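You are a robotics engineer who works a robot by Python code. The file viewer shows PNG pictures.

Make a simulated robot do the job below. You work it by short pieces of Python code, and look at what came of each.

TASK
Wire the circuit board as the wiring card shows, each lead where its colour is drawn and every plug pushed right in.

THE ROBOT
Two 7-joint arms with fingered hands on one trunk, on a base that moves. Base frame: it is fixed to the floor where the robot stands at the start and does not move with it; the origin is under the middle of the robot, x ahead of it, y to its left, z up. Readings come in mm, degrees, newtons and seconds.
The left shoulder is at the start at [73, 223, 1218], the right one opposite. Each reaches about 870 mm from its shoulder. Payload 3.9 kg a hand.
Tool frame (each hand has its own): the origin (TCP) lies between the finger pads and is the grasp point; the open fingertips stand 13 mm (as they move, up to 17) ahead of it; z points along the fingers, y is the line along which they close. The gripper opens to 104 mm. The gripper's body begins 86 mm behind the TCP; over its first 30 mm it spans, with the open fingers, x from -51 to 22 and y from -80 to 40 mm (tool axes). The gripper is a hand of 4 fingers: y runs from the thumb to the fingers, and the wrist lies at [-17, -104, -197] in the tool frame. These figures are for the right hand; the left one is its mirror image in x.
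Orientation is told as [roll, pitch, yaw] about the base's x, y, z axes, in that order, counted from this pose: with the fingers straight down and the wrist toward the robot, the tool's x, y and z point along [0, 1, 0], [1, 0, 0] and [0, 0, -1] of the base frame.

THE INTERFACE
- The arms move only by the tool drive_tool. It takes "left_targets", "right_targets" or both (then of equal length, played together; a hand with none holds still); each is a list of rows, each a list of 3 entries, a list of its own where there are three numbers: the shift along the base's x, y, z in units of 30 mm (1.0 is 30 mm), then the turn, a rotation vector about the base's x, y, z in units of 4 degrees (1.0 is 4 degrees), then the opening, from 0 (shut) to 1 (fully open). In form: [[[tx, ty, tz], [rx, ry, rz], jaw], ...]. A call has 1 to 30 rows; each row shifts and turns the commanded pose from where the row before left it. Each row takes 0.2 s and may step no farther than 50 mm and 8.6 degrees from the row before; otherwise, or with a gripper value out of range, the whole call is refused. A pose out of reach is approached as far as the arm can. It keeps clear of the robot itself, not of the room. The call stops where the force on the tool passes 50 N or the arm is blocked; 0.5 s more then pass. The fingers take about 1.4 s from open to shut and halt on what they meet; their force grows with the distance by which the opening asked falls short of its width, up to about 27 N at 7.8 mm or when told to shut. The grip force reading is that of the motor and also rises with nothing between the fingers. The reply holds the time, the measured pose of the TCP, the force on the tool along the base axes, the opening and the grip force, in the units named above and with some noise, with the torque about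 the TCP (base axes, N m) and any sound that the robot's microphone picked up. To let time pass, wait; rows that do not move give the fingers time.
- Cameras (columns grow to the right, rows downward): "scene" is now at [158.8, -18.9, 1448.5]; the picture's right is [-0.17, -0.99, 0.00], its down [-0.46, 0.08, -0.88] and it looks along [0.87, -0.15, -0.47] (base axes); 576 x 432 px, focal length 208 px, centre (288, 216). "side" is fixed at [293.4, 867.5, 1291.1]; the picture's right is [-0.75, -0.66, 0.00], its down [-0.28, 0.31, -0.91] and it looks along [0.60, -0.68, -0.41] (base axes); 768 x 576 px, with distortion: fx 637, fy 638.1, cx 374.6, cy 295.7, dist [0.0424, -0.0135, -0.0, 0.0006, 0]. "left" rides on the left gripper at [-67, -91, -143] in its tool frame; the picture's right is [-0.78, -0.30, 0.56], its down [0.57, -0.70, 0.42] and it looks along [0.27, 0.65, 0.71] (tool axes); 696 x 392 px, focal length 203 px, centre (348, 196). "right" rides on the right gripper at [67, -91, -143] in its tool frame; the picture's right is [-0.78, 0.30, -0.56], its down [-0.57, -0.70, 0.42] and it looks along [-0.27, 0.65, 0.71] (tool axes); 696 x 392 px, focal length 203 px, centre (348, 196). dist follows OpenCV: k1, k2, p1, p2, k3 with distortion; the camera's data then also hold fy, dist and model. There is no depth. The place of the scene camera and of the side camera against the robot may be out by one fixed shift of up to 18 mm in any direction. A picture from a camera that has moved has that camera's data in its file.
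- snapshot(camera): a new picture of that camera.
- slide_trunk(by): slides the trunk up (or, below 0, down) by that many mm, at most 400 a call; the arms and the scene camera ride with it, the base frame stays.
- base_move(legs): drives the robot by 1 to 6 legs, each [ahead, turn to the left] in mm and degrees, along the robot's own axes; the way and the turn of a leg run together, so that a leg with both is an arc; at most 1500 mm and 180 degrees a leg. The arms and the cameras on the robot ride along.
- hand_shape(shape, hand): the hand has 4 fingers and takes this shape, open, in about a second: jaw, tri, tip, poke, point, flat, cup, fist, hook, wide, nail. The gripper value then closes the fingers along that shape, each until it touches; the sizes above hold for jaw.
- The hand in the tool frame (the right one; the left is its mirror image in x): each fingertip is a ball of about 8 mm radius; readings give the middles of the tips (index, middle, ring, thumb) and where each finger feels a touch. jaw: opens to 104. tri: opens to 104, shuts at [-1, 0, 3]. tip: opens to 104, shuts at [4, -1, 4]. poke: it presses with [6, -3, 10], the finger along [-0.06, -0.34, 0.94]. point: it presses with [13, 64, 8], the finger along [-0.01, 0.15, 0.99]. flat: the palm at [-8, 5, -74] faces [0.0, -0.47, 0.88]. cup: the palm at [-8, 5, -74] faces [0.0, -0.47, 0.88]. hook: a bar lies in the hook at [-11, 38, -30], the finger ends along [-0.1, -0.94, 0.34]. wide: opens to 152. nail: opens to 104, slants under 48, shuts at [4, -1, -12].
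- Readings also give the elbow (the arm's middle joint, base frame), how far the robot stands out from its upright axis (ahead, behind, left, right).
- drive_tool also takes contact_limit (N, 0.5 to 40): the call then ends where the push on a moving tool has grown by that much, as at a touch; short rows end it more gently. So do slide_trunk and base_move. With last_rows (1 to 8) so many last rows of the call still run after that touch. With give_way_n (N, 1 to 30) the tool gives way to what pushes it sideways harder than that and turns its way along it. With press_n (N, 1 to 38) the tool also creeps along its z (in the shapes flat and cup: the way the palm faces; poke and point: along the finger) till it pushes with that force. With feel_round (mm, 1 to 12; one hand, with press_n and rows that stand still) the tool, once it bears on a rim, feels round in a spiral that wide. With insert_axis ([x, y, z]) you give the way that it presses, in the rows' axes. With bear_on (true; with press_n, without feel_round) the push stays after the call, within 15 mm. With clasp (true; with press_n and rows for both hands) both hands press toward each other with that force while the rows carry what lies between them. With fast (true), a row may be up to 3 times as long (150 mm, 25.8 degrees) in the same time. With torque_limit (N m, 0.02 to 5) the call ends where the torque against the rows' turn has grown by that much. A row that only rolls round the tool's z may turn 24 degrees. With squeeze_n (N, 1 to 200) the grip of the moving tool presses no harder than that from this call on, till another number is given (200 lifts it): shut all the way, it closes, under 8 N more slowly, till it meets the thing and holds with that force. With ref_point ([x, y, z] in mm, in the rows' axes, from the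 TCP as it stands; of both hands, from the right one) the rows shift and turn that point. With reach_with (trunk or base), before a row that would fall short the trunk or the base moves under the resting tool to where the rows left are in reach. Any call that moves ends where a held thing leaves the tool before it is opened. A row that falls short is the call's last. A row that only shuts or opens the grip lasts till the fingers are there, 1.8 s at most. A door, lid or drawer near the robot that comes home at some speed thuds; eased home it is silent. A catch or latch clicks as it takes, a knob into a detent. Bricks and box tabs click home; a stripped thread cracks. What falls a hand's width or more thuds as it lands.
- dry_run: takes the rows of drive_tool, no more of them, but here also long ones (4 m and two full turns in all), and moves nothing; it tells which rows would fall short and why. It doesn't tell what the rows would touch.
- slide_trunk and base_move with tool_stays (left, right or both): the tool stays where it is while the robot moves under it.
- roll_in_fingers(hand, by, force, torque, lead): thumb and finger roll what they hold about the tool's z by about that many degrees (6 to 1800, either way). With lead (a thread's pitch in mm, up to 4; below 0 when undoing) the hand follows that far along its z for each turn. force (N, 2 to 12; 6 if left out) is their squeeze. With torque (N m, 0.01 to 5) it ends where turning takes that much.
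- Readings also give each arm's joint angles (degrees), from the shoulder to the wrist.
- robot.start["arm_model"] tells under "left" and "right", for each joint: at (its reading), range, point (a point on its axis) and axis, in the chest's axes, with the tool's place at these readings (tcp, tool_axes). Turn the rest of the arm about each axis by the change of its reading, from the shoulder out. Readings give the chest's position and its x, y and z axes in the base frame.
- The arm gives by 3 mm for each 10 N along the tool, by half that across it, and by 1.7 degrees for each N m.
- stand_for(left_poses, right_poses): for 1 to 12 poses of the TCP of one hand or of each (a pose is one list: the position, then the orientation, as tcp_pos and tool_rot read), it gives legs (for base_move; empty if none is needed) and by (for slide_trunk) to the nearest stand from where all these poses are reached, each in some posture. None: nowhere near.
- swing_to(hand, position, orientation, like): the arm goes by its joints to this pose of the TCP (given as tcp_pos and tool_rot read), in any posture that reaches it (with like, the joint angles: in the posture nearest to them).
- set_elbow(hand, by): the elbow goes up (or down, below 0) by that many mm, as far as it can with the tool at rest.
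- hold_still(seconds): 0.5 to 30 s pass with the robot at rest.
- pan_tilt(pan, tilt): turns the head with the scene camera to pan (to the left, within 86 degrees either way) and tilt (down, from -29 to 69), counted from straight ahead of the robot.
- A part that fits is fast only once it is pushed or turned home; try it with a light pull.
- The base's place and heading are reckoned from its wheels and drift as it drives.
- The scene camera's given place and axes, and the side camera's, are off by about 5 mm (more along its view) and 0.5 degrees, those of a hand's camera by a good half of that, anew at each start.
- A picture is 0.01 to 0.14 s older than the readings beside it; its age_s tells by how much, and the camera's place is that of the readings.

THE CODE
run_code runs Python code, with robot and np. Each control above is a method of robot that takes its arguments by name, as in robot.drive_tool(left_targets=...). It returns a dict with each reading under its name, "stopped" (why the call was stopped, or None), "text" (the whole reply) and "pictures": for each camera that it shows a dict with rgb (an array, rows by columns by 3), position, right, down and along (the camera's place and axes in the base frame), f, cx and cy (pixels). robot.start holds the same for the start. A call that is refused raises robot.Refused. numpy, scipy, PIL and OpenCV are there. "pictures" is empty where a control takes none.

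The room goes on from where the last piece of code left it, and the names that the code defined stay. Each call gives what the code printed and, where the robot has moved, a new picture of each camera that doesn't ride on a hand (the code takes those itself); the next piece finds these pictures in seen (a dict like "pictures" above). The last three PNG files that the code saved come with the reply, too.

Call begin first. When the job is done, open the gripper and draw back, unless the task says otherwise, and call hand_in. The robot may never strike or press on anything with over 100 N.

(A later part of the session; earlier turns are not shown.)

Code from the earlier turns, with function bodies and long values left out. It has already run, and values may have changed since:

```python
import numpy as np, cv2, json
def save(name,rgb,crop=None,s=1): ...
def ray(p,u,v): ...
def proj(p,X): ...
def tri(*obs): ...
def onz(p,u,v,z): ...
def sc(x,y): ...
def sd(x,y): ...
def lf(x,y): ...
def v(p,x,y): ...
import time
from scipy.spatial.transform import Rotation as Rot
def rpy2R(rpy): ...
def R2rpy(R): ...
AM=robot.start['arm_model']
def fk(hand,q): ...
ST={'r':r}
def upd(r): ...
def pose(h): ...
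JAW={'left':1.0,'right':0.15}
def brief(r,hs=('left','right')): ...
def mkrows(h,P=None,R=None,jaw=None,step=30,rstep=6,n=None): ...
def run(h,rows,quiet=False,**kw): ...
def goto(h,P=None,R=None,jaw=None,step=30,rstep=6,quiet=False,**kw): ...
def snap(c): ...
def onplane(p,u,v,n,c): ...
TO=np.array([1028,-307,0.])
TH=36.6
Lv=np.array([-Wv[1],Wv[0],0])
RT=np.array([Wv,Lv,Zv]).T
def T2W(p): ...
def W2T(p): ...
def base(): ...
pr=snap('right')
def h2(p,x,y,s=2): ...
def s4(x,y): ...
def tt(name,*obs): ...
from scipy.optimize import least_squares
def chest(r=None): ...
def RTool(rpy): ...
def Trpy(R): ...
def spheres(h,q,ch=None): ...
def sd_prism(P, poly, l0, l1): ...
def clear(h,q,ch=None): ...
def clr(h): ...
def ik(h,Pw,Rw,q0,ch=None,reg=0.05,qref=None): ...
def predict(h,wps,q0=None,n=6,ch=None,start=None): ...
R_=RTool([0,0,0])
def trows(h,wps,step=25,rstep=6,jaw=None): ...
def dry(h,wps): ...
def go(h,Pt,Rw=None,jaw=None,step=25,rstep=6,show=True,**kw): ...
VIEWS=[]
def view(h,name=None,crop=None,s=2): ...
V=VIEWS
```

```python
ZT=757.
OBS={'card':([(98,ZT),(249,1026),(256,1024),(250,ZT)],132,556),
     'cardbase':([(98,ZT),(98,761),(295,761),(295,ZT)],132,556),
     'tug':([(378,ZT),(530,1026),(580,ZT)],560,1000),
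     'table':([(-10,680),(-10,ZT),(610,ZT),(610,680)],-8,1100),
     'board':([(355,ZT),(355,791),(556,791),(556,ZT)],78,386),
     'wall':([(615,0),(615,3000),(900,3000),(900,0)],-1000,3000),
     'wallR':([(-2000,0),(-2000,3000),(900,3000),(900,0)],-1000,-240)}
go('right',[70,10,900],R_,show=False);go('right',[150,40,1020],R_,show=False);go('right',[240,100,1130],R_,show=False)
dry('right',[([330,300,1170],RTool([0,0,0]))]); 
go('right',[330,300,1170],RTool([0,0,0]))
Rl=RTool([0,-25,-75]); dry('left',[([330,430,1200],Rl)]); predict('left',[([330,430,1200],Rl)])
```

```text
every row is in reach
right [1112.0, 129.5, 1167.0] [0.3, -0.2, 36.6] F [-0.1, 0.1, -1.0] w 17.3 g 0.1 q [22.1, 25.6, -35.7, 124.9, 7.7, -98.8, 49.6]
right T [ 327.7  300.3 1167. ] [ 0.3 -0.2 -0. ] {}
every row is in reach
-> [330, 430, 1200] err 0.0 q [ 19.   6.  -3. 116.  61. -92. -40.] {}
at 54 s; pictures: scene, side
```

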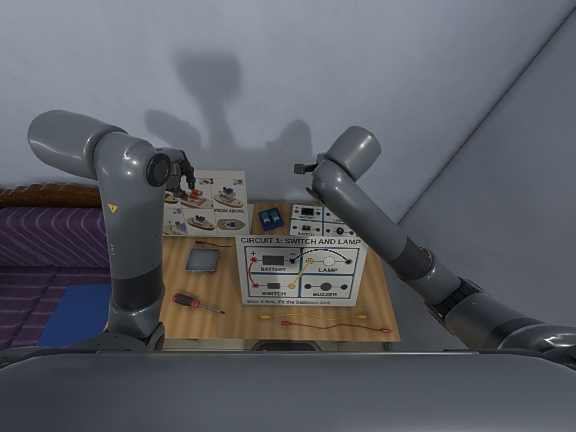

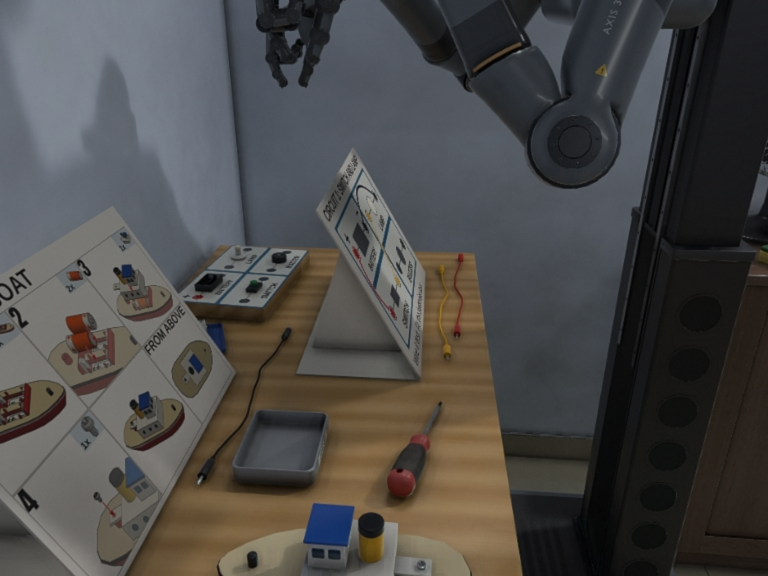

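```python
go('right',[360,280,1240],RTool([0,0,0]))
Rl=RTool([0,-35,-75]); dry('left',[([350,440,1190],Rl)]); predict('left',[([350,440,1190],Rl)])
go('left',[350,440,1190],Rl)
r=upd(robot.hold_still(seconds=0.5)); brief(r)
view('left','a.png'); view('right','b.png')
```

```text
right [1152.5, 131.7, 1241.8] [-0.2, -0.3, 36.5] F [-0.1, 0.2, 0.4] w 17.3 g 0.0 q [32.5, 25.5, -27.1, 122.2, 16.7, -106.2, 45.2]
right T [ 361.5  278.  1241.8] [-0.2 -0.3 -0.1] {}
every row is in reach
-> [350, 440, 1190] err 0.0 q [ 17.   4.   2. 111.  70. -87. -49.] {}
left [1048.8, 255.5, 1191.3] [-0.3, -35.0, -38.4] F [-0.2, 0.1, 0.6] w 15.8 g 0.1 q [17.7, 13.4, -2.6, 110.5, 76.2, -79.5, -46.3]
left T [ 352.1  439.2 1191.3] [ -0.3 -35.  -75. ] {}
left [1049.0, 255.7, 1191.2] [-0.3, -35.0, -38.3] F [-0.02, 0.04, 0.15] w 15.8 g 0.1 q [17.6, 13.4, -2.6, 110.6, 76.1, -79.4, -46.3]
right [1152.6, 131.8, 1241.3] [-0.1, -0.4, 36.6] F [0.27, -0.18, -0.05] w 17.3 g 0.0 q [32.5, 25.5, -27.2, 122.3, 16.6, -106.2, 45.2]
view 4 left [ 247.5  572.8 1255.3]
view 5 right [ 271.   344.2 1383.6]
at 59 s; pictures: scene, side, a.png, b.png
```

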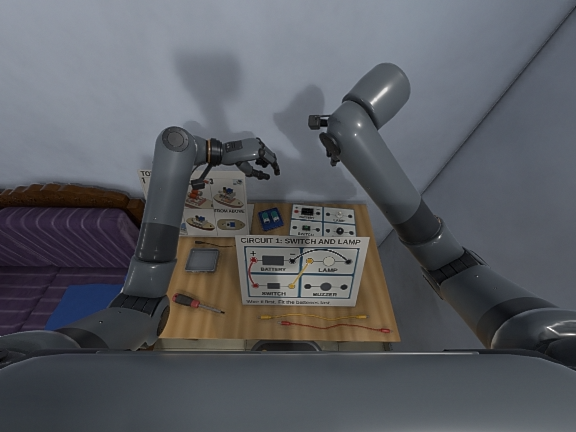

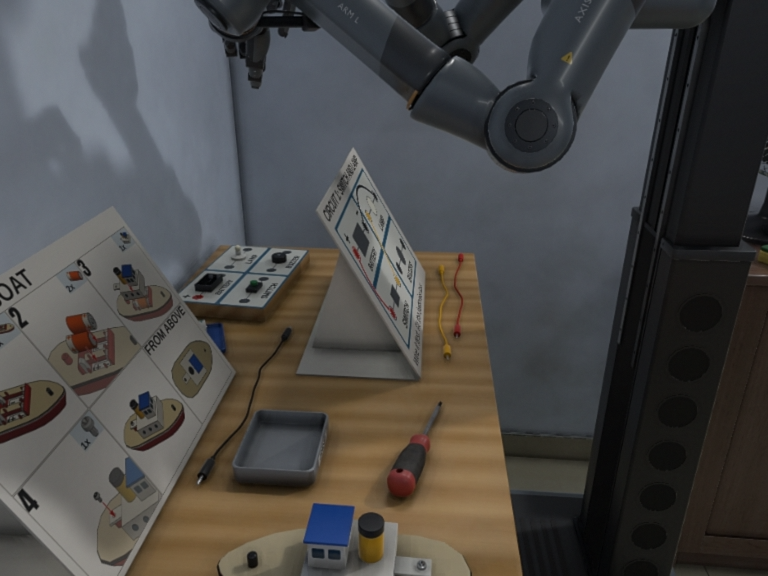

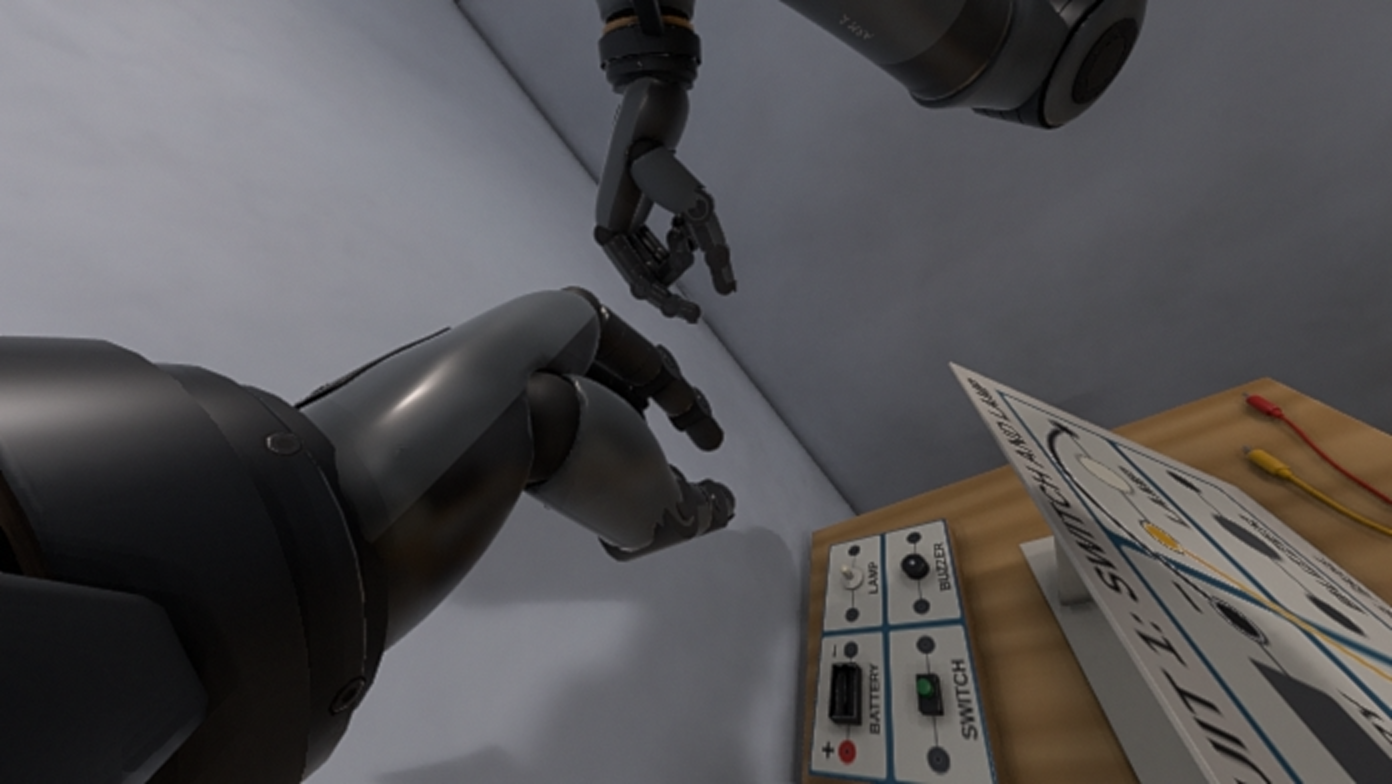

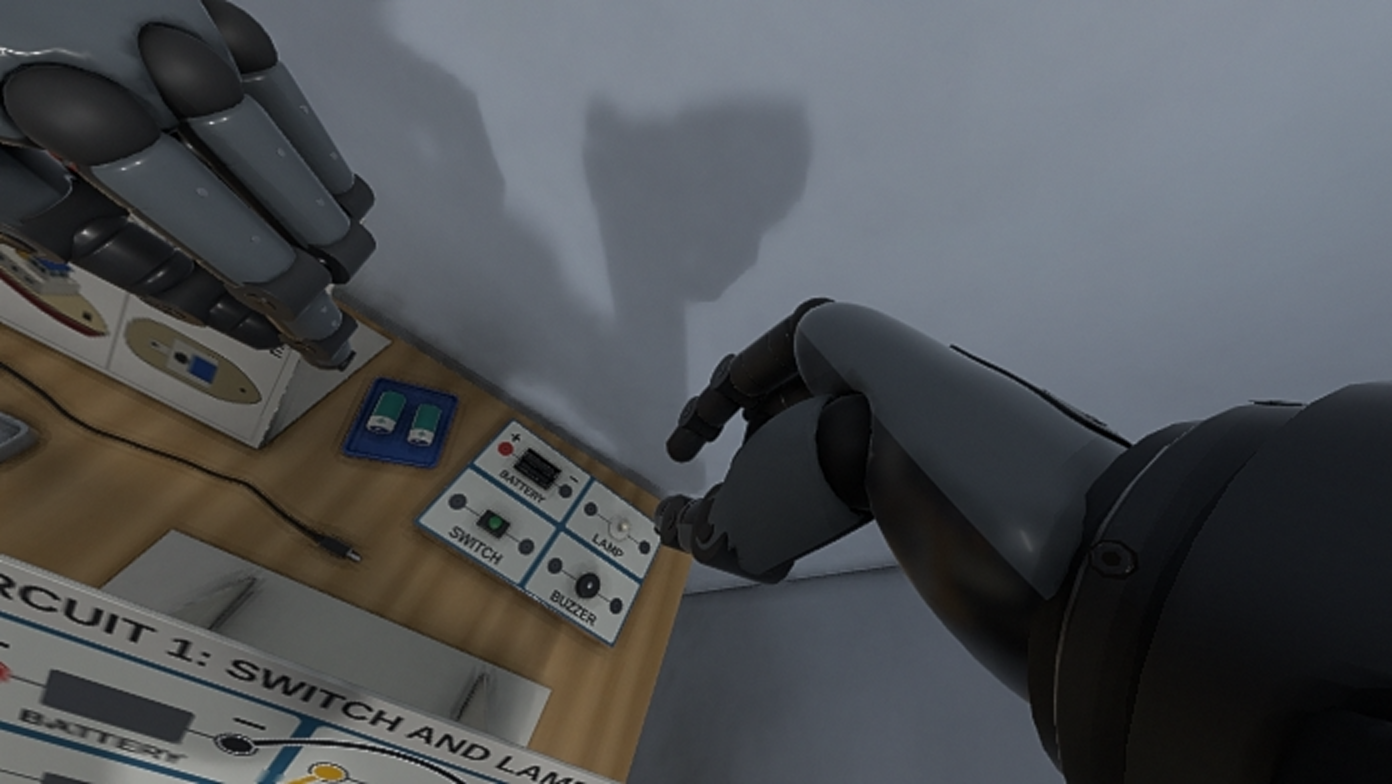

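```python
def virt(p,center,xax,yax,half,res=5,name=None,grid=10):
    # orthographic resample of picture p on the plane through center spanned by xax (right), yax (down)
    hx,hy=half if hasattr(half,'__len__') else (half,half)
    xs=np.arange(-hx,hx,1/res); ys=np.arange(-hy,hy,1/res); X,Y=np.meshgrid(xs,ys)
    P=np.array(center)+X[...,None]*np.array(xax)+Y[...,None]*np.array(yax)-p['position']
    z=P@p['along']; u=p['cx']+p['f']*(P@p['right'])/z; vv=p['cy']+p.get('fy',p['f'])*(P@p['down'])/z
    im=cv2.remap(np.ascontiguousarray(p['rgb']),u.astype('f4'),vv.astype('f4'),cv2.INTER_CUBIC)
    if grid:
        for gx in range(-int(hx//grid)*grid,int(hx)+1,grid):
            for gy in range(-int(hy//grid)*grid,int(hy)+1,grid):
                cv2.circle(im,(int((gx+hx)*res),int((gy+hy)*res)),3 if gx==0 and gy==0 else 1,(255,0,0) if gx%50==0 and gy%50==0 else (0,255,255),-1)
    if name: save(name,im)
    return im
def gam(im,g=0.6): return (255*(im/255.)**g).astype(np.uint8)
tp,Rr=pose('right'); p=dict(V[4]); p['rgb']=gam(p['rgb'])
virt(p,tp+Rr@[5,0,-50],-Rr[:,1],Rr[:,2],(100,90),5,'a.png')
go('right',[360,280,1240],RTool([0,0,85]))
r=upd(robot.hold_still(seconds=0.5)); p=dict(view('left')); p['rgb']=gam(p['rgb']); tp,Rr=pose('right')
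virt(p,tp+Rr@[0,20,-50],Rr[:,0],Rr[:,2],(100,120),4,'b.png')
save('c.png',p['rgb'],None,2)
```

```text
right [1150.7, 130.8, 1237.9] [-0.3, 0.3, 121.8] F [-0.2, -1.4, -0.9] w 17.3 g 0.1 q [39.5, 33.1, -13.8, 106.3, 77.1, -99.7, -32.9]
right T [ 359.5  278.3 1237.9] [-0.3  0.3 85.2] {}
view 6 left [ 246.1  571.8 1255.6]
at 63 s; pictures: scene, side, a.png, b.png, c.png
```

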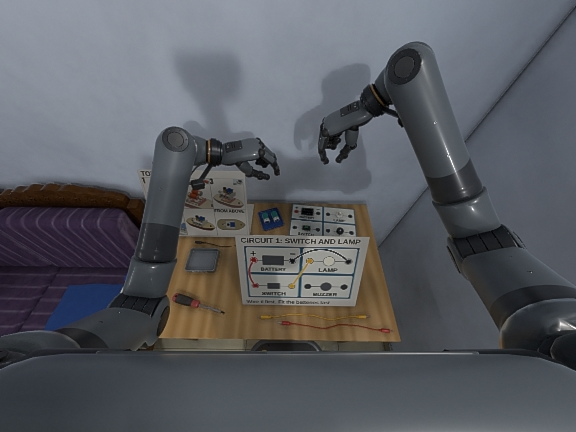

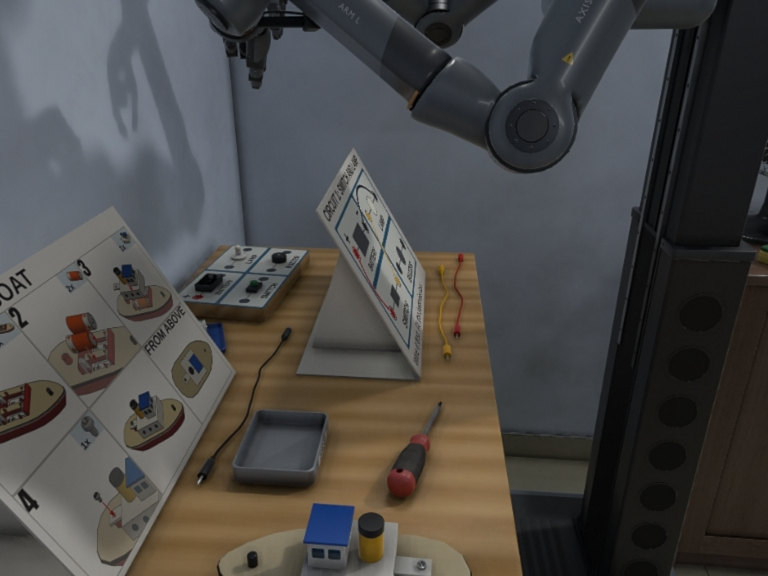

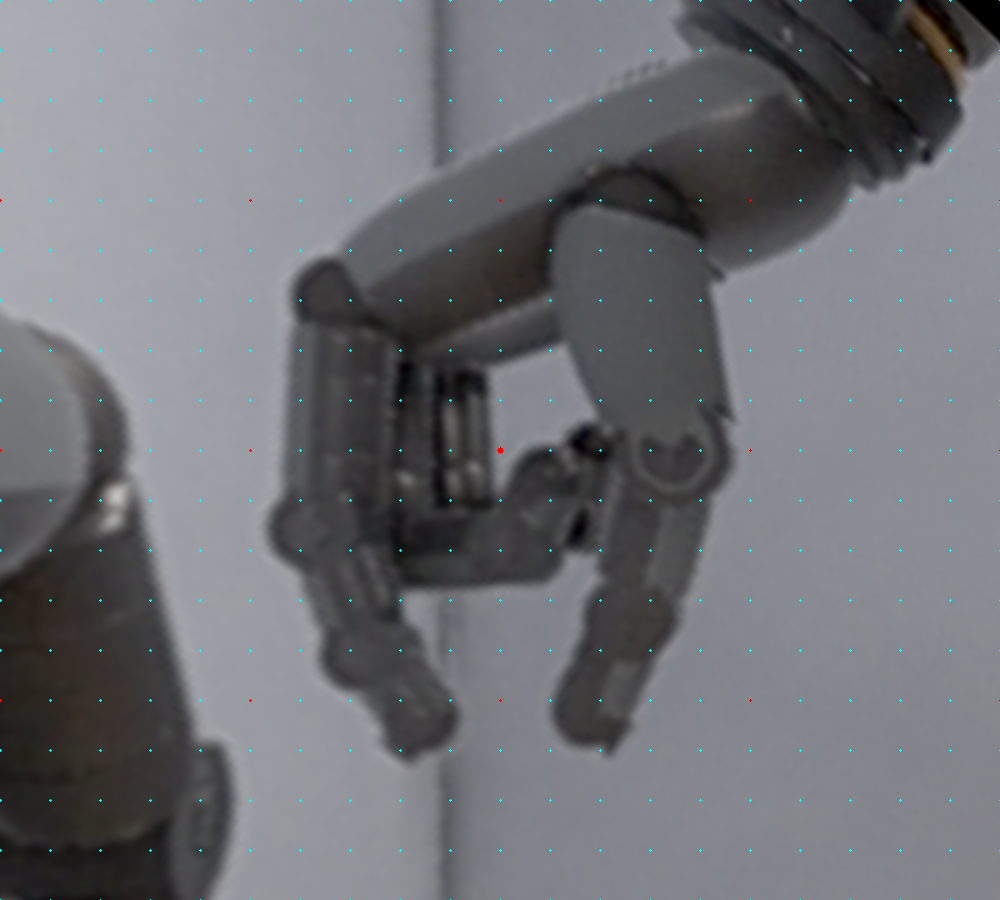

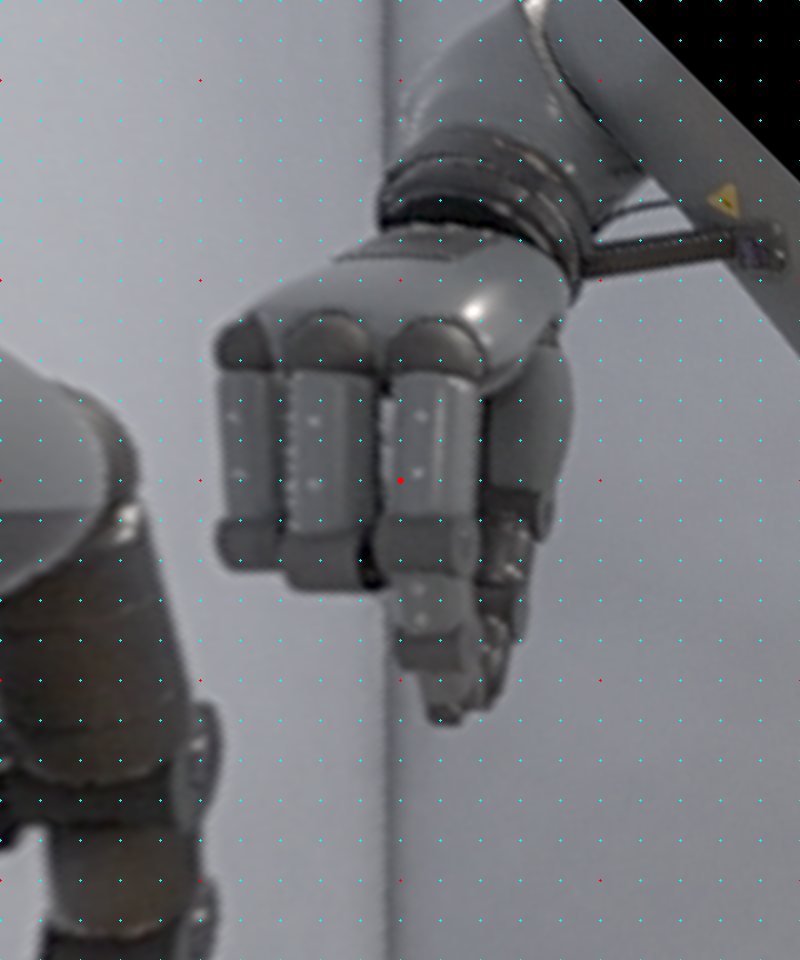

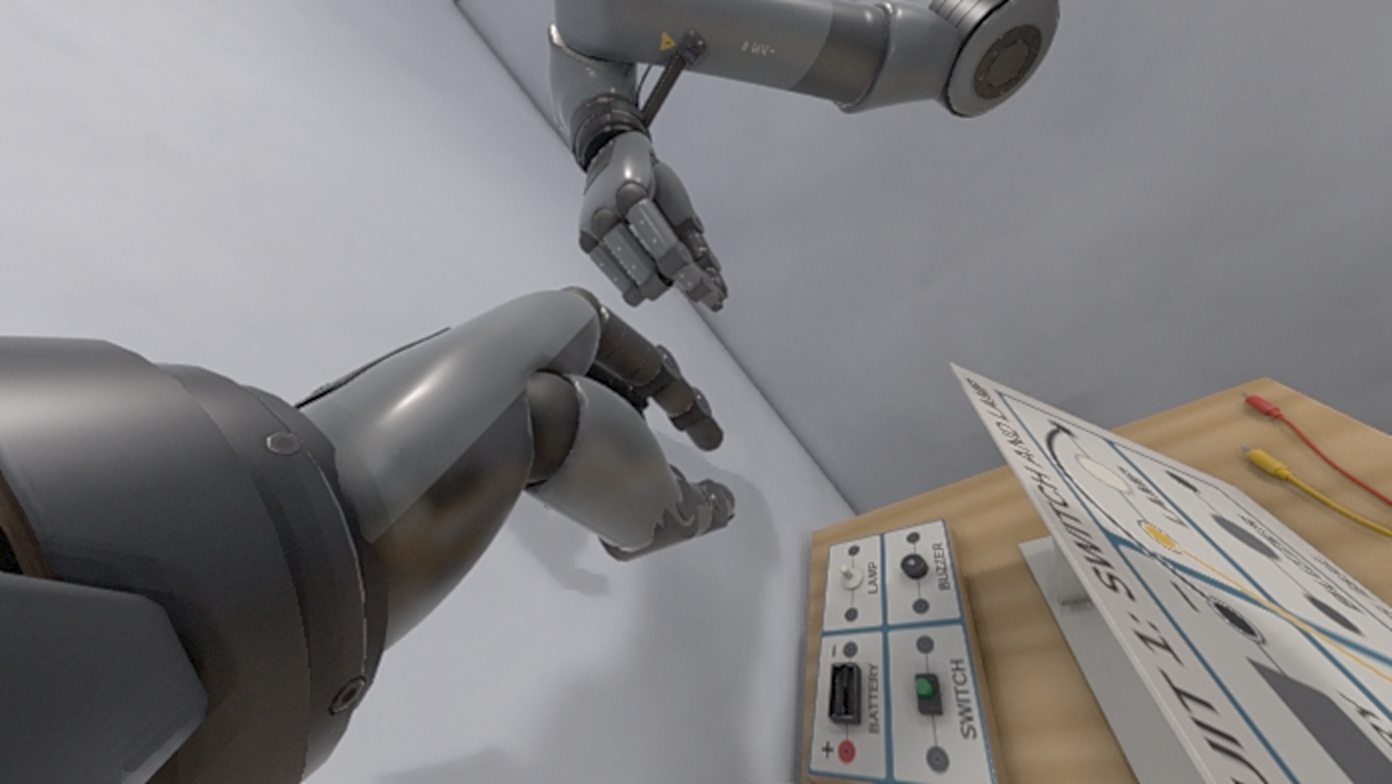

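```python
def unit(a): a=np.array(a,float); return a/np.linalg.norm(a)
def gframe(h,th):
    m=np.array([1 if h=='right' else -1,1,1.])
    n=unit([0.26,0.965,0.05]); d0=unit(np.array([1.,0,0])-n[0]*n); z0=np.cross(d0,n)
    t=np.radians(th); p=-np.sin(t)*d0+np.cos(t)*z0; d=np.cos(t)*d0+np.sin(t)*z0
    return np.array([4.9,-0.5,2.8])*m,n*m,p*m,d*m
def align(a1,a2,b1,b2):
    def F(u,w):
        u=unit(u); w=unit(w-(w@u)*u); return np.array([u,w,np.cross(u,w)]).T
    return F(np.array(b1,float),np.array(b2,float))@F(np.array(a1,float),np.array(a2,float)).T
def ins_pose(h,Ct,psi,th=20):
    c,n,p,d=gframe(h,th); a=np.radians(psi)
    R=RT@align(p,n,[0,0,-1],[np.cos(a),np.sin(a),0]); return RT.T@(T2W(Ct)-R@c-TO),R
def pick_pose(h,Ct,az,th=20):
    c,n,p,d=gframe(h,th); a=np.radians(az)
    R=RT@align(p,d,[np.cos(a),np.sin(a),0],[0,0,-1]); return RT.T@(T2W(Ct)-R@c-TO),R
def spheres(h,q,ch=None):
    c,C=ch or chest()
    tcp,R,pts,axs,_=fk(h,q); m=1 if h=='right' else -1
    S=[]
    def cap(a,b,r,n,name):
        for t in np.linspace(0,1,n): S.append((a+(b-a)*t,r,name))
    cap(pts[1],pts[3],52,7,'upper'); cap(pts[3],pts[5],48,14,'fore')
    a6=axs[5]*(-1 if h=='left' else 1)
    cap(pts[5],pts[5]+a6*65,46,3,'housing'); cap(pts[5],pts[5]-a6*15,44,2,'wrist')
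    T=lambda x,y,z: tcp+R@np.array([m*x,y,z])
    cap(pts[5],T(-17,-66,-146),40,3,'flange')
    cap(T(-15,-40,-115),T(-12,10,-92),30,3,'palm')
    S.append((T(67,-91,-143),15,'cam'));S.append((T(40,-85,-148),10,'cam'))
    cap(T(10,32,-80),T(10,35,-35),11,3,'index'); cap(T(-34,25,-80),T(-34,20,-35),10,3,'ring');S.append((T(-32,-5,-36),10,'ring'))
    cap(T(6,-30,-85),T(6,-33,-55),16,2,'thumb');S.append((T(3,-26,-20),9,'thumb'))
    P=np.array([c+C@s[0] for s in S]); return (P-TO)@RT,np.array([s[1] for s in S]),[s[2] for s in S]
def mkch(w,l,z,hd=0): return T2W([w,l,z]),Rot.from_euler('z',TH+hd,degrees=True).as_matrix()
SOCK=dict(batP=(512,356),batM=(500,255),lampL=(496,211),lampR=(487,110),swL=(423,364),swR=(412,263))
def minc(h,q,ch,keys=('card','tug','wall','wallR')):
    c=clear(h,q,ch); k=min(keys,key=lambda k:c[k][0]); return c[k][0],k,c[k][1]
for bw,bl,bz in [(-40,380,1400),(-40,380,1460),(-40,320,1400)]:
    ch=mkch(bw,bl,bz); print('stand',bw,bl,bz)
    for h,s in [('right','swL'),('right','batP'),('right','lampL'),('right','lampR'),('left','batP'),('left','swL'),('left','swR'),('left','batM')]:
        out=[]
        for psi in (0,30,60,90):
            sg=1 if h=='right' else -1
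            Pt,R=ins_pose(h,[*SOCK[s],811],sg*psi)
            q,e=ik(h,T2W(Pt),R,[20,35,-10,70,40,-50,0],ch,qref=[20,45,-10,70,40,-50,0])
            out.append((psi,round(e),minc(h,q,ch)[:2],int(q[3])))
        print(' ',h,s,out)
```

```text
stand -40 380 1400
  right swL [(0, 0, (-45, 'card'), 77), (30, 0, (-41, 'card'), 82), (60, 0, (-8, 'card'), 76), (90, 0, (31, 'card'), 58)]
  right batP [(0, 0, (-20, 'card'), 62), (30, 0, (-3, 'card'), 64), (60, 0, (28, 'wall'), 48), (90, 21, (22, 'wall'), 21)]
  right lampL [(0, 0, (-33, 'card'), 76), (30, 0, (13, 'card'), 74), (60, 0, (44, 'wall'), 56), (90, 10, (24, 'wall'), 21)]
  right lampR [(0, 0, (17, 'card'), 79), (30, 0, (73, 'wall'), 71), (60, 0, (53, 'wall'), 47), (90, 18, (40, 'wall'), 21)]
  left batP [(0, 0, (-16, 'card'), 55), (30, 0, (1, 'card'), 58), (60, 0, (-24, 'tug'), 43), (90, 27, (-12, 'tug'), 20)]
  left swL [(0, 0, (-43, 'card'), 73), (30, 0, (-41, 'card'), 78), (60, 0, (-7, 'card'), 74), (90, 0, (-14, 'tug'), 54)]
  left swR [(0, 0, (-43, 'card'), 60), (30, 0, (-39, 'card'), 66), (60, 0, (-6, 'card'), 64), (90, 0, (49, 'card'), 39)]
  left batM [(0, 0, (-2, 'card'), 39), (30, 0, (14, 'card'), 42), (60, 2, (41, 'wall'), 22), (90, 41, (44, 'wall'), 20)]
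stand -40 380 1460
  right swL [(0, 0, (-39, 'card'), 59), (30, 0, (-21, 'card'), 66), (60, 0, (21, 'card'), 58), (90, 4, (90, 'wall'), 22)]
  right batP [(0, 1, (11, 'card'), 39), (30, 0, (40, 'card'), 42), (60, 14, (38, 'wall'), 21), (90, 51, (55, 'wall'), 20)]
  right lampL [(0, 0, (-6, 'card'), 59), (30, 0, (31, 'card'), 55), (60, 6, (48, 'wall'), 21), (90, 39, (56, 'wall'), 20)]
  right lampR [(0, 0, (23, 'card'), 62), (30, 0, (73, 'wall'), 50), (60, 16, (63, 'wall'), 20), (90, 46, (69, 'wall'), 20)]
  left batP [(0, 1, (21, 'card'), 30), (30, 0, (5, 'tug'), 33), (60, 20, (-18, 'tug'), 20), (90, 57, (-15, 'tug'), 20)]
  left swL [(0, 0, (-38, 'card'), 54), (30, 0, (-20, 'card'), 62), (60, 0, (10, 'tug'), 55), (90, 7, (-11, 'tug'), 21)]
  left swR [(0, 0, (-37, 'card'), 39), (30, 0, (-16, 'card'), 45), (60, 0, (29, 'card'), 40), (90, 23, (84, 'tug'), 21)]
  left batM [(0, 8, (37, 'card'), 15), (30, 14, (59, 'card'), 11), (60, 35, (65, 'wall'), 20), (90, 71, (75, 'tug'), 20)]
stand -40 320 1400
  right swL [(0, 0, (-43, 'card'), 69), (30, 0, (-40, 'card'), 75), (60, 0, (-6, 'card'), 71), (90, 0, (39, 'card'), 51)]
  right batP [(0, 0, (-15, 'card'), 53), (30, 0, (3, 'card'), 57), (60, 0, (28, 'wall'), 41), (90, 28, (28, 'wall'), 20)]
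  right lampL [(0, 0, (-32, 'card'), 73), (30, 0, (22, 'card'), 73), (60, 0, (44, 'wall'), 58), (90, 8, (22, 'wall'), 21)]
  right lampR [(0, 0, (25, 'card'), 79), (30, 0, (72, 'wall'), 75), (60, 0, (53, 'wall'), 56), (90, 9, (31, 'wall'), 21)]
  left batP [(0, 0, (-21, 'card'), 63), (30, 0, (-3, 'card'), 65), (60, 0, (-24, 'tug'), 49), (90, 20, (-9, 'tug'), 21)]
  left swL [(0, 0, (-45, 'card'), 80), (30, 0, (-41, 'card'), 84), (60, 0, (-9, 'card'), 78), (90, 0, (-15, 'tug'), 60)]
  left swR [(0, 0, (-50, 'card'), 69), (30, 0, (-42, 'card'), 75), (60, 0, (-12, 'card'), 72), (90, 0, (32, 'card'), 53)]
  left batM [(0, 0, (-16, 'card'), 52), (30, 0, (0, 'card'), 55), (60, 0, (40, 'wall'), 42), (90, 27, (35, 'wall'), 20)]
at 63 s; pictures: none, as the robot has not moved
```

```python
def family(h,Pt,R,ch):
    res=[]; q=np.array([20,30,-10,70,40,-50,0.])
    rg=np.array(AM[h]['range'])
    for q3 in (0,-20,-40,-60,-80,-100,-120):
        c,C=ch; Pc=C.T@(T2W(Pt)-c); Rc=C.T@R
        def f(x):
            qq=np.r_[x[:2],q3,x[2:]]; t,Rq,*_=fk(h,qq); return np.r_[t-Pc,np.degrees(Rot.from_matrix(Rq@Rc.T).as_rotvec())*4]
        idx=[0,1,3,4,5,6]; lo=rg[idx,0]+3; hi=rg[idx,1]-3; lo[2]=15
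        s=least_squares(f,np.clip(q[idx],lo+.1,hi-.1),bounds=(lo,hi),max_nfev=25)
        q=np.r_[s.x[:2],q3,s.x[2:]]
        if np.linalg.norm(s.fun)<1: res.append((q.copy(),minc(h,q,ch)))
    return res
t0=time.time()
for bw,bl,bz in [(-40,380,1360)]:
    ch=mkch(bw,bl,bz); print('stand',bw,bl,bz)
    for h,s,psis in [('right','swL',(30,60)),('right','lampL',(0,30)),('right','lampR',(20,)),('left','batP',(0,20)),('left','swR',(30,60)),('left','batM',(10,40))]:
        for psi in psis:
            sg=1 if h=='right' else -1
            Pt,R=ins_pose(h,[*SOCK[s],811],sg*psi)
            fam=family(h,Pt,R,ch)
            print(h,s,psi,[(int(q[2]),c[0],c[1][0]+c[2][:2]) for q,c in fam], fam[-1][0].round() if fam else None)
print(time.time()-t0)
```

```text
stand -40 380 1360
right swL 30 [(-20, -50, 'cfo'), (-40, -45, 'cfo'), (-60, -31, 'cfo'), (-80, -5, 'cfo'), (-100, 21, 'cfo'), (-120, 37, 'cfo')] [  60.   39. -120.   86.  -23.  -24.  149.]
right swL 60 [(0, -33, 'cfo'), (-20, -39, 'cfo'), (-40, -25, 'cfo'), (-60, 6, 'cfo'), (-80, 40, 'cfo'), (-100, 67, 'cfo')] [  51.   41. -100.   88.   48.  -10.   43.]
right lampL 0 [(0, -47, 'cfo'), (-20, -48, 'cfo'), (-40, -16, 'cfo'), (-60, 11, 'cfo'), (-80, 30, 'cfo'), (-100, 45, 'cfo'), (-120, 56, 'cfo')] [  59.   51. -120.   85.  -16.  -30.  163.]
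right lampL 30 [(0, -34, 'cfo'), (-20, 2, 'cfo'), (-40, 39, 'cfo'), (-60, 62, 'cfo'), (-80, 64, 'wpa')] [ 34.  53. -80.  84.  32. -12.  63.]
right lampR 20 [(0, 36, 'cfo'), (-20, 74, 'cfo'), (-40, 80, 'win'), (-60, 80, 'win'), (-80, 80, 'win'), (-120, 80, 'win')] [  66.   57. -120.   85.  141.   12.  -11.]
left batP 0 [(-20, -36, 'cfo'), (-40, -35, 'cfo'), (-60, -18, 'cfo'), (-80, 16, 'cfo'), (-100, 51, 'cfo'), (-120, 58, 'win')] [  64.   23. -120.   76.   10.  -42.  153.]
left batP 20 [(-20, -30, 'cfo'), (-40, -27, 'cfo'), (-60, -1, 'cfo'), (-80, 35, 'cfo'), (-100, 55, 'win'), (-120, 55, 'win')] [  64.   27. -120.   71.   -4.  -24.  147.]
left swR 30 [(-40, -52, 'cfo'), (-60, -44, 'cfo'), (-80, -16, 'cfo'), (-100, 15, 'cfo'), (-120, 31, 'cfo')] [  63.   19. -120.   79.   -3.  -33.  140.]
left swR 60 [(-20, -31, 'cfo'), (-40, -31, 'cfo'), (-60, -10, 'cfo'), (-80, 26, 'cfo'), (-100, 59, 'cfo')] [  52.   22. -100.   76.   35.  -16.   61.]
left batM 10 [(-40, -24, 'cfo'), (-60, -14, 'cfo'), (-80, 15, 'cfo'), (-100, 48, 'cfo'), (-120, 68, 'win')] [  65.    9. -120.   64.   15.  -38.  145.]
left batM 40 [(-20, -5, 'cfo'), (-40, -4, 'cfo'), (-60, 15, 'cfo'), (-80, 46, 'cfo'), (-100, 53, 'wpa'), (-120, 53, 'wpa')] [  64.   12. -120.   54.    2.   -7.  132.]
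1.7218384742736816
at 63 s; pictures: none, as the robot has not moved
```

```python
D1=seen['side']
save('a.png',gam(D1['rgb'],0.5),(480,150,768,576),3)
for (u,vv),l in [((632,210),383-115),((583,500),383-115),((661,245),383+115),((612,560),383+115)]:
    print([W2T(onplane(D1,u,vv,Lv,TO@Lv+l+dl)) for dl in (-25,0,25)])
print([W2T(onz(D1,u,vv,ZT)) for u,vv in [(521,575),(500,420),(475,255)]])
```

```text
[array([-248. ,  243. ,  955.9]), array([-240.1,  268. ,  963.3]), array([-232.2,  293. ,  970.6])]
[array([-249.4,  243. ,  294.7]), array([-241.5,  268. ,  316.6]), array([-233.5,  293. ,  338.5])]
[array([-224.2,  473. ,  972.5]), array([-214.9,  498.1,  981.3]), array([-205.7,  523. ,  990.1])]
[array([-244.8,  473.1,  362.4]), array([-235. ,  498. ,  387.9]), array([-225.3,  523. ,  413.5])]
[array([  3.6, 887.8, 757. ]), array([3.000e-01, 6.195e+02, 7.570e+02]), array([-2.00e-01, -3.53e+01,  7.57e+02])]
at 63 s; pictures: a.png
```

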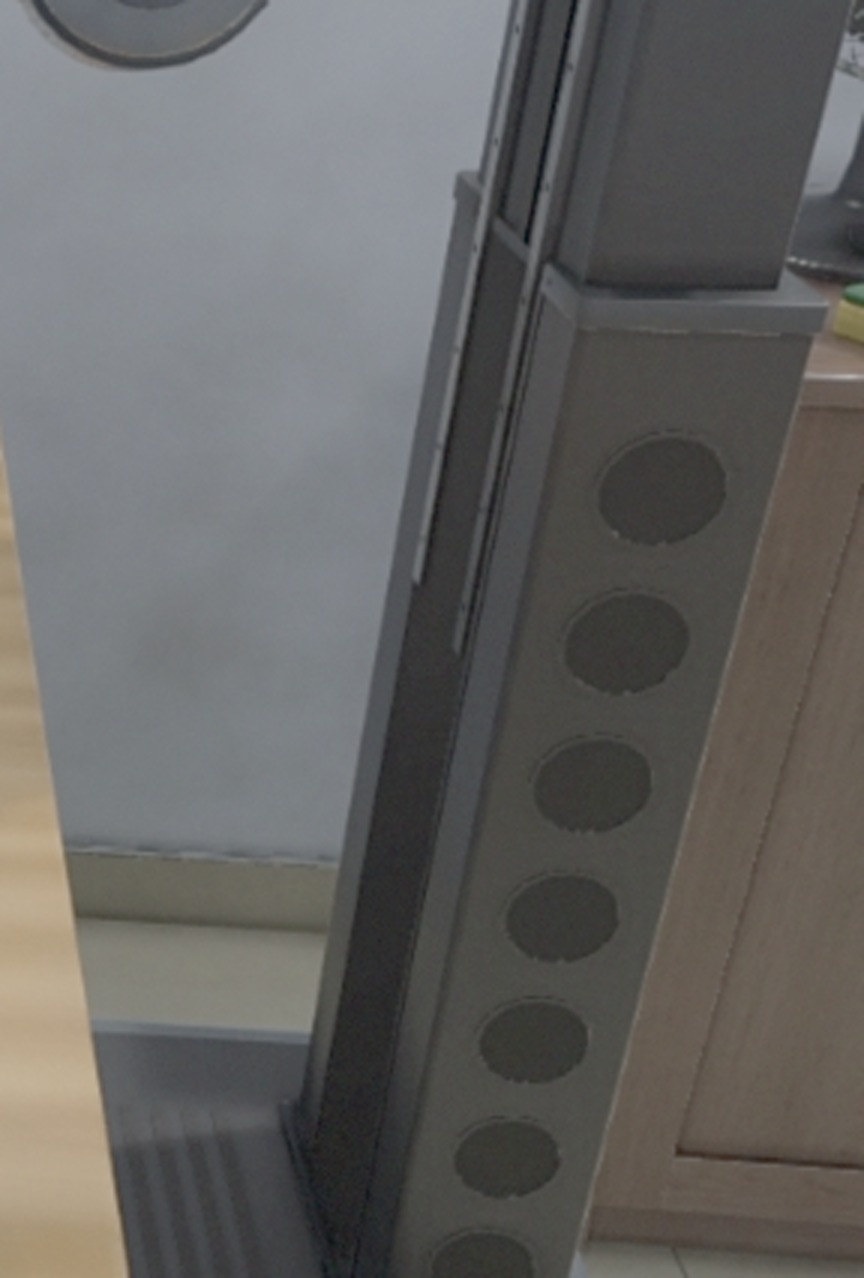

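```python
def family(h,Pt,R,ch,q3s=(40,20,0,-20,-40,-60,-80,-100,-120),keys=('card','tug','wall','wallR'),q0=[20,30,-10,70,40,-50,0.]):
    res=[]; q=np.array(q0,float); rg=np.array(AM[h]['range'])
    for q3 in q3s:
        c,C=ch; Pc=C.T@(T2W(Pt)-c); Rc=C.T@R
        def f(x):
            qq=np.r_[x[:2],q3,x[2:]]; t,Rq,*_=fk(h,qq); return np.r_[t-Pc,np.degrees(Rot.from_matrix(Rq@Rc.T).as_rotvec())*4]
        idx=[0,1,3,4,5,6]; lo=rg[idx,0]+2; hi=rg[idx,1]-2; lo[2]=15
        s=least_squares(f,np.clip(q[idx],lo+.1,hi-.1),bounds=(lo,hi),max_nfev=30)
        q=np.r_[s.x[:2],q3,s.x[2:]]
        if np.linalg.norm(s.fun)<1: res.append((q.copy(),minc(h,q,ch,keys)))
    return res
for bw,bz in [(-193,1300),(-280,1250)]:
    ch=mkch(bw,383,bz); print('stand',bw,bz)
    for h,C,az in [('right',[25,45,766],-100),('right',[25,200,766],-90),('left',[35,395,766],90),('left',[25,470,766],90),('left',[25,560,766],90)]:
        Pt,R=pick_pose(h,C,az)
        print(h,C,Trpy(R))
        for q,c in family(h,Pt,R,ch,keys=('card','wallR'),q0=[-20,10,0,90,-60,-80,0]): print('    ',q.round(),c,clear(h,q,ch)['table'])
```

```text
stand -193 1300
right [25, 45, 766] [-70.1 -15.2 -12.4]
     [ -46.  -18.    0.   81. -136.  -60.   83.] (38, 'card', 'index') (-1, 'cam')
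     [ -40.    2.  -20.   79. -108.  -76.   73.] (38, 'card', 'index') (-1, 'cam')
     [-31.  19. -40.  79. -84. -92.  72.] (38, 'card', 'index') (-1, 'cam')
     [ -19.   31.  -60.   80.  -64. -107.   75.] (38, 'card', 'index') (-1, 'cam')
right [25, 200, 766] [-70.1 -15.2  -2.4]
     [ -46.  -17.  -20.   69. -136.  -76.   79.] (36, 'card', 'index') (3, 'thumb')
     [ -35.   -1.  -40.   67. -109.  -90.   71.] (36, 'card', 'index') (3, 'thumb')
     [ -22.   10.  -60.   67.  -85. -105.   70.] (36, 'card', 'index') (3, 'thumb')
left [35, 395, 766] [ 70.1 -15.2   2.4]
left [25, 470, 766] [ 70.1 -15.2   2.4]
     [ -30.  -16.  -40.   50. -115.  -98.   73.] (36, 'card', 'index') (3, 'thumb')
     [ -19.   -8.  -60.   50.  -89. -109.   71.] (36, 'card', 'index') (3, 'thumb')
left [25, 560, 766] [ 70.1 -15.2   2.4]
     [ -46.  -17.  -20.   69. -137.  -77.   79.] (36, 'card', 'index') (3, 'thumb')
     [ -35.   -2.  -40.   67. -109.  -91.   71.] (36, 'card', 'index') (3, 'thumb')
     [ -22.    8.  -60.   67.  -85. -105.   69.] (36, 'card', 'index') (3, 'thumb')
stand -280 1250
right [25, 45, 766] [-70.1 -15.2 -12.4]
     [ -33.    2.  -20.   86. -101.  -74.   58.] (38, 'card', 'index') (-1, 'cam')
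     [-22.  21. -40.  87. -78. -93.  58.] (38, 'card', 'index') (-1, 'cam')
     [  -9.   35.  -60.   89.  -57. -109.   65.] (38, 'card', 'index') (-1, 'cam')
right [25, 200, 766] [-70.1 -15.2  -2.4]
     [ -42.  -21.  -20.   79. -134.  -69.   67.] (36, 'card', 'index') (3, 'thumb')
     [ -28.   -1.  -40.   77. -104.  -87.   57.] (36, 'card', 'index') (3, 'thumb')
     [ -13.   12.  -60.   77.  -79. -105.   57.] (36, 'card', 'index') (3, 'thumb')
left [35, 395, 766] [ 70.1 -15.2   2.4]
     [  -3.  -20.  -60.   40.  -82. -111.   63.] (27, 'card', 'index') (3, 'thumb')
left [25, 470, 766] [ 70.1 -15.2   2.4]
     [ -25.  -16.  -40.   61. -112.  -93.   60.] (36, 'card', 'index') (3, 'thumb')
     [ -10.   -5.  -60.   61.  -85. -107.   58.] (36, 'card', 'index') (3, 'thumb')
left [25, 560, 766] [ 70.1 -15.2   2.4]
     [ -28.   -2.  -40.   76. -104.  -87.   57.] (36, 'card', 'index') (3, 'thumb')
     [ -12.   11.  -60.   77.  -79. -105.   57.] (36, 'card', 'index') (3, 'thumb')
at 63 s; pictures: none, as the robot has not moved
```

```python
Pr,Rr=ins_pose('right',[330,200,1160],45); Pl,Rl=ins_pose('left',[330,470,1160],-30)
predict('right',[(Pr,Rr)]);predict('left',[(Pl,Rl)])
go('right',Pr,Rr); go('left',Pl,Rl)
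for h in ('left','right'):
    r=upd(robot.set_elbow(hand=h,by=250)); brief(r,(h,)); clr(h); print(W2T(r[h+'_elbow']))
```

```text
-> [ 333.22952081  195.45401113 1161.00208811] err 0.0 q [ 13.  32.  -2. 119.  58. -89.   8.] {}
-> [ 331.94288906  475.22694954 1161.00208811] err 0.0 q [ 15.   7. -14. 121.  24. -94.  21.] {}
right [1180.0, 48.4, 1160.8] [19.3, 2.4, 66.3] F [-0.4, -0.2, -0.1] w 17.3 g 0.0 q [13.5, 33.7, -3.0, 118.3, 59.3, -88.2, 8.8]
right T [ 333.9  194.7 1160.8] [19.3  2.4 29.7] {}
left [1012.2, 274.5, 1159.3] [-19.3, 2.6, 21.7] F [0.3, 0.1, 0.0] w 15.8 g 0.0 q [15.4, 12.9, -16.0, 121.1, 27.6, -91.3, 24.9]
left T [ 334.   476.3 1159.3] [-19.3   2.6 -14.9] {}
left [1011.9, 274.1, 1160.3] [-19.3, 2.4, 21.7] F [0.3, -0.3, -0.3] w 15.8 g 0.1 q [55.6, 72.9, -69.5, 127.2, 53.7, -44.8, 69.2]
left T [ 333.5  476.1 1160.3] [-19.3   2.4 -14.9] {}
[  43.1  852.9 1393.5]
right [1179.6, 49.0, 1161.2] [19.4, 2.4, 66.4] F [-0.2, -0.2, -0.6] w 17.3 g 0.1 q [46.7, 86.6, -58.6, 121.6, 91.7, -37.8, 20.9]
right T [ 334.   195.4 1161.2] [19.4  2.4 29.8] {'wallR': (84, 'upper')}
[ 8.0000e-01 -1.0790e+02  1.4335e+03]
at 73 s; pictures: scene, side
```

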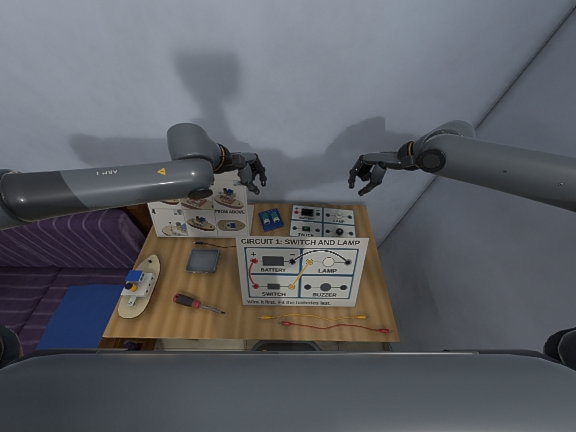

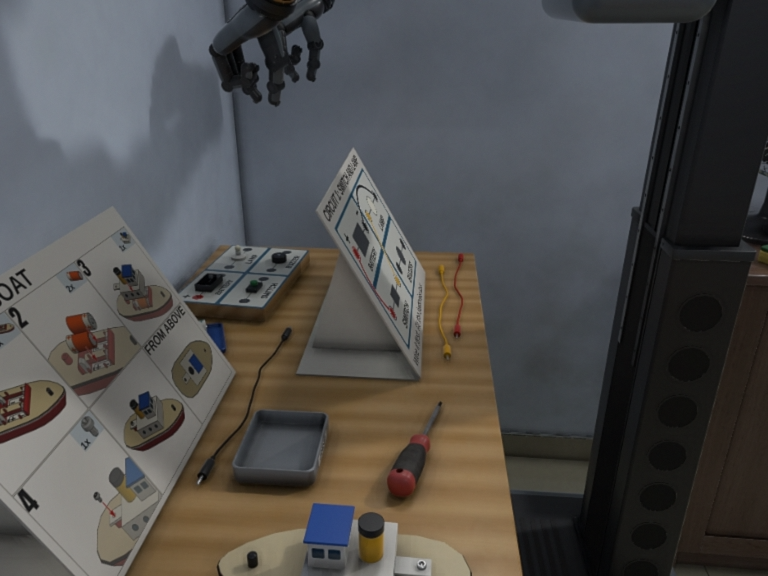

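```python
c,C=chest(); ch=(c+C[:,0]*155,C)
ok=True
for h in ('left','right'):
    cl=clear(h,ST['r'][h+'_joint angles'],ch); print(h,cl); ok&=min(v[0] for v in cl.values())>35
if ok:
    r=upd(robot.base_move(legs=[[155,-1]])); brief(r); base(); clr('left'); clr('right')
    view('left','a.png'); view('right','b.png')
```

```text
left {'card': (255, 'thumb'), 'cardbase': (446, 'thumb'), 'tug': (153, 'ring'), 'table': (416, 'ring'), 'board': (396, 'thumb'), 'wall': (71, 'palm'), 'wallR': (701, 'index')}
right {'card': (258, 'thumb'), 'cardbase': (448, 'thumb'), 'tug': (373, 'index'), 'table': (416, 'ring'), 'board': (382, 'ring'), 'wall': (62, 'ring'), 'wallR': (86, 'upper')}
left [1146.3, 360.2, 1159.9] [-19.2, 2.5, 20.5] F [-0.2, -0.3, -0.3] w 15.8 g 0.0 q [54.4, 72.1, -69.8, 126.4, 52.0, -44.3, 69.3]
right [1308.5, 132.8, 1161.5] [19.4, 2.5, 65.2] F [0.0, 0.3, -0.2] w 17.3 g 0.1 q [46.6, 86.6, -58.4, 121.4, 91.9, -37.9, 20.6]
base w,l,head [-38.7 387.2] -0.2 out [596.0, 244.0, 528.0, 565.0] chest [768.1, -19.6, 1425.0]
left T [ 492.8  465.1 1159.9] [-19.2   2.5 -16.1] {'wall': (69, 'palm')}
right T [ 487.4  185.8 1161.5] [19.4  2.5 28.6] {'wall': (66, 'ring'), 'wallR': (80, 'upper')}
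view 7 left [ 407.2  473.7 1319.6]
view 8 right [ 406.3  158.9 1319.2]
at 74 s; pictures: scene, side, a.png, b.png
```

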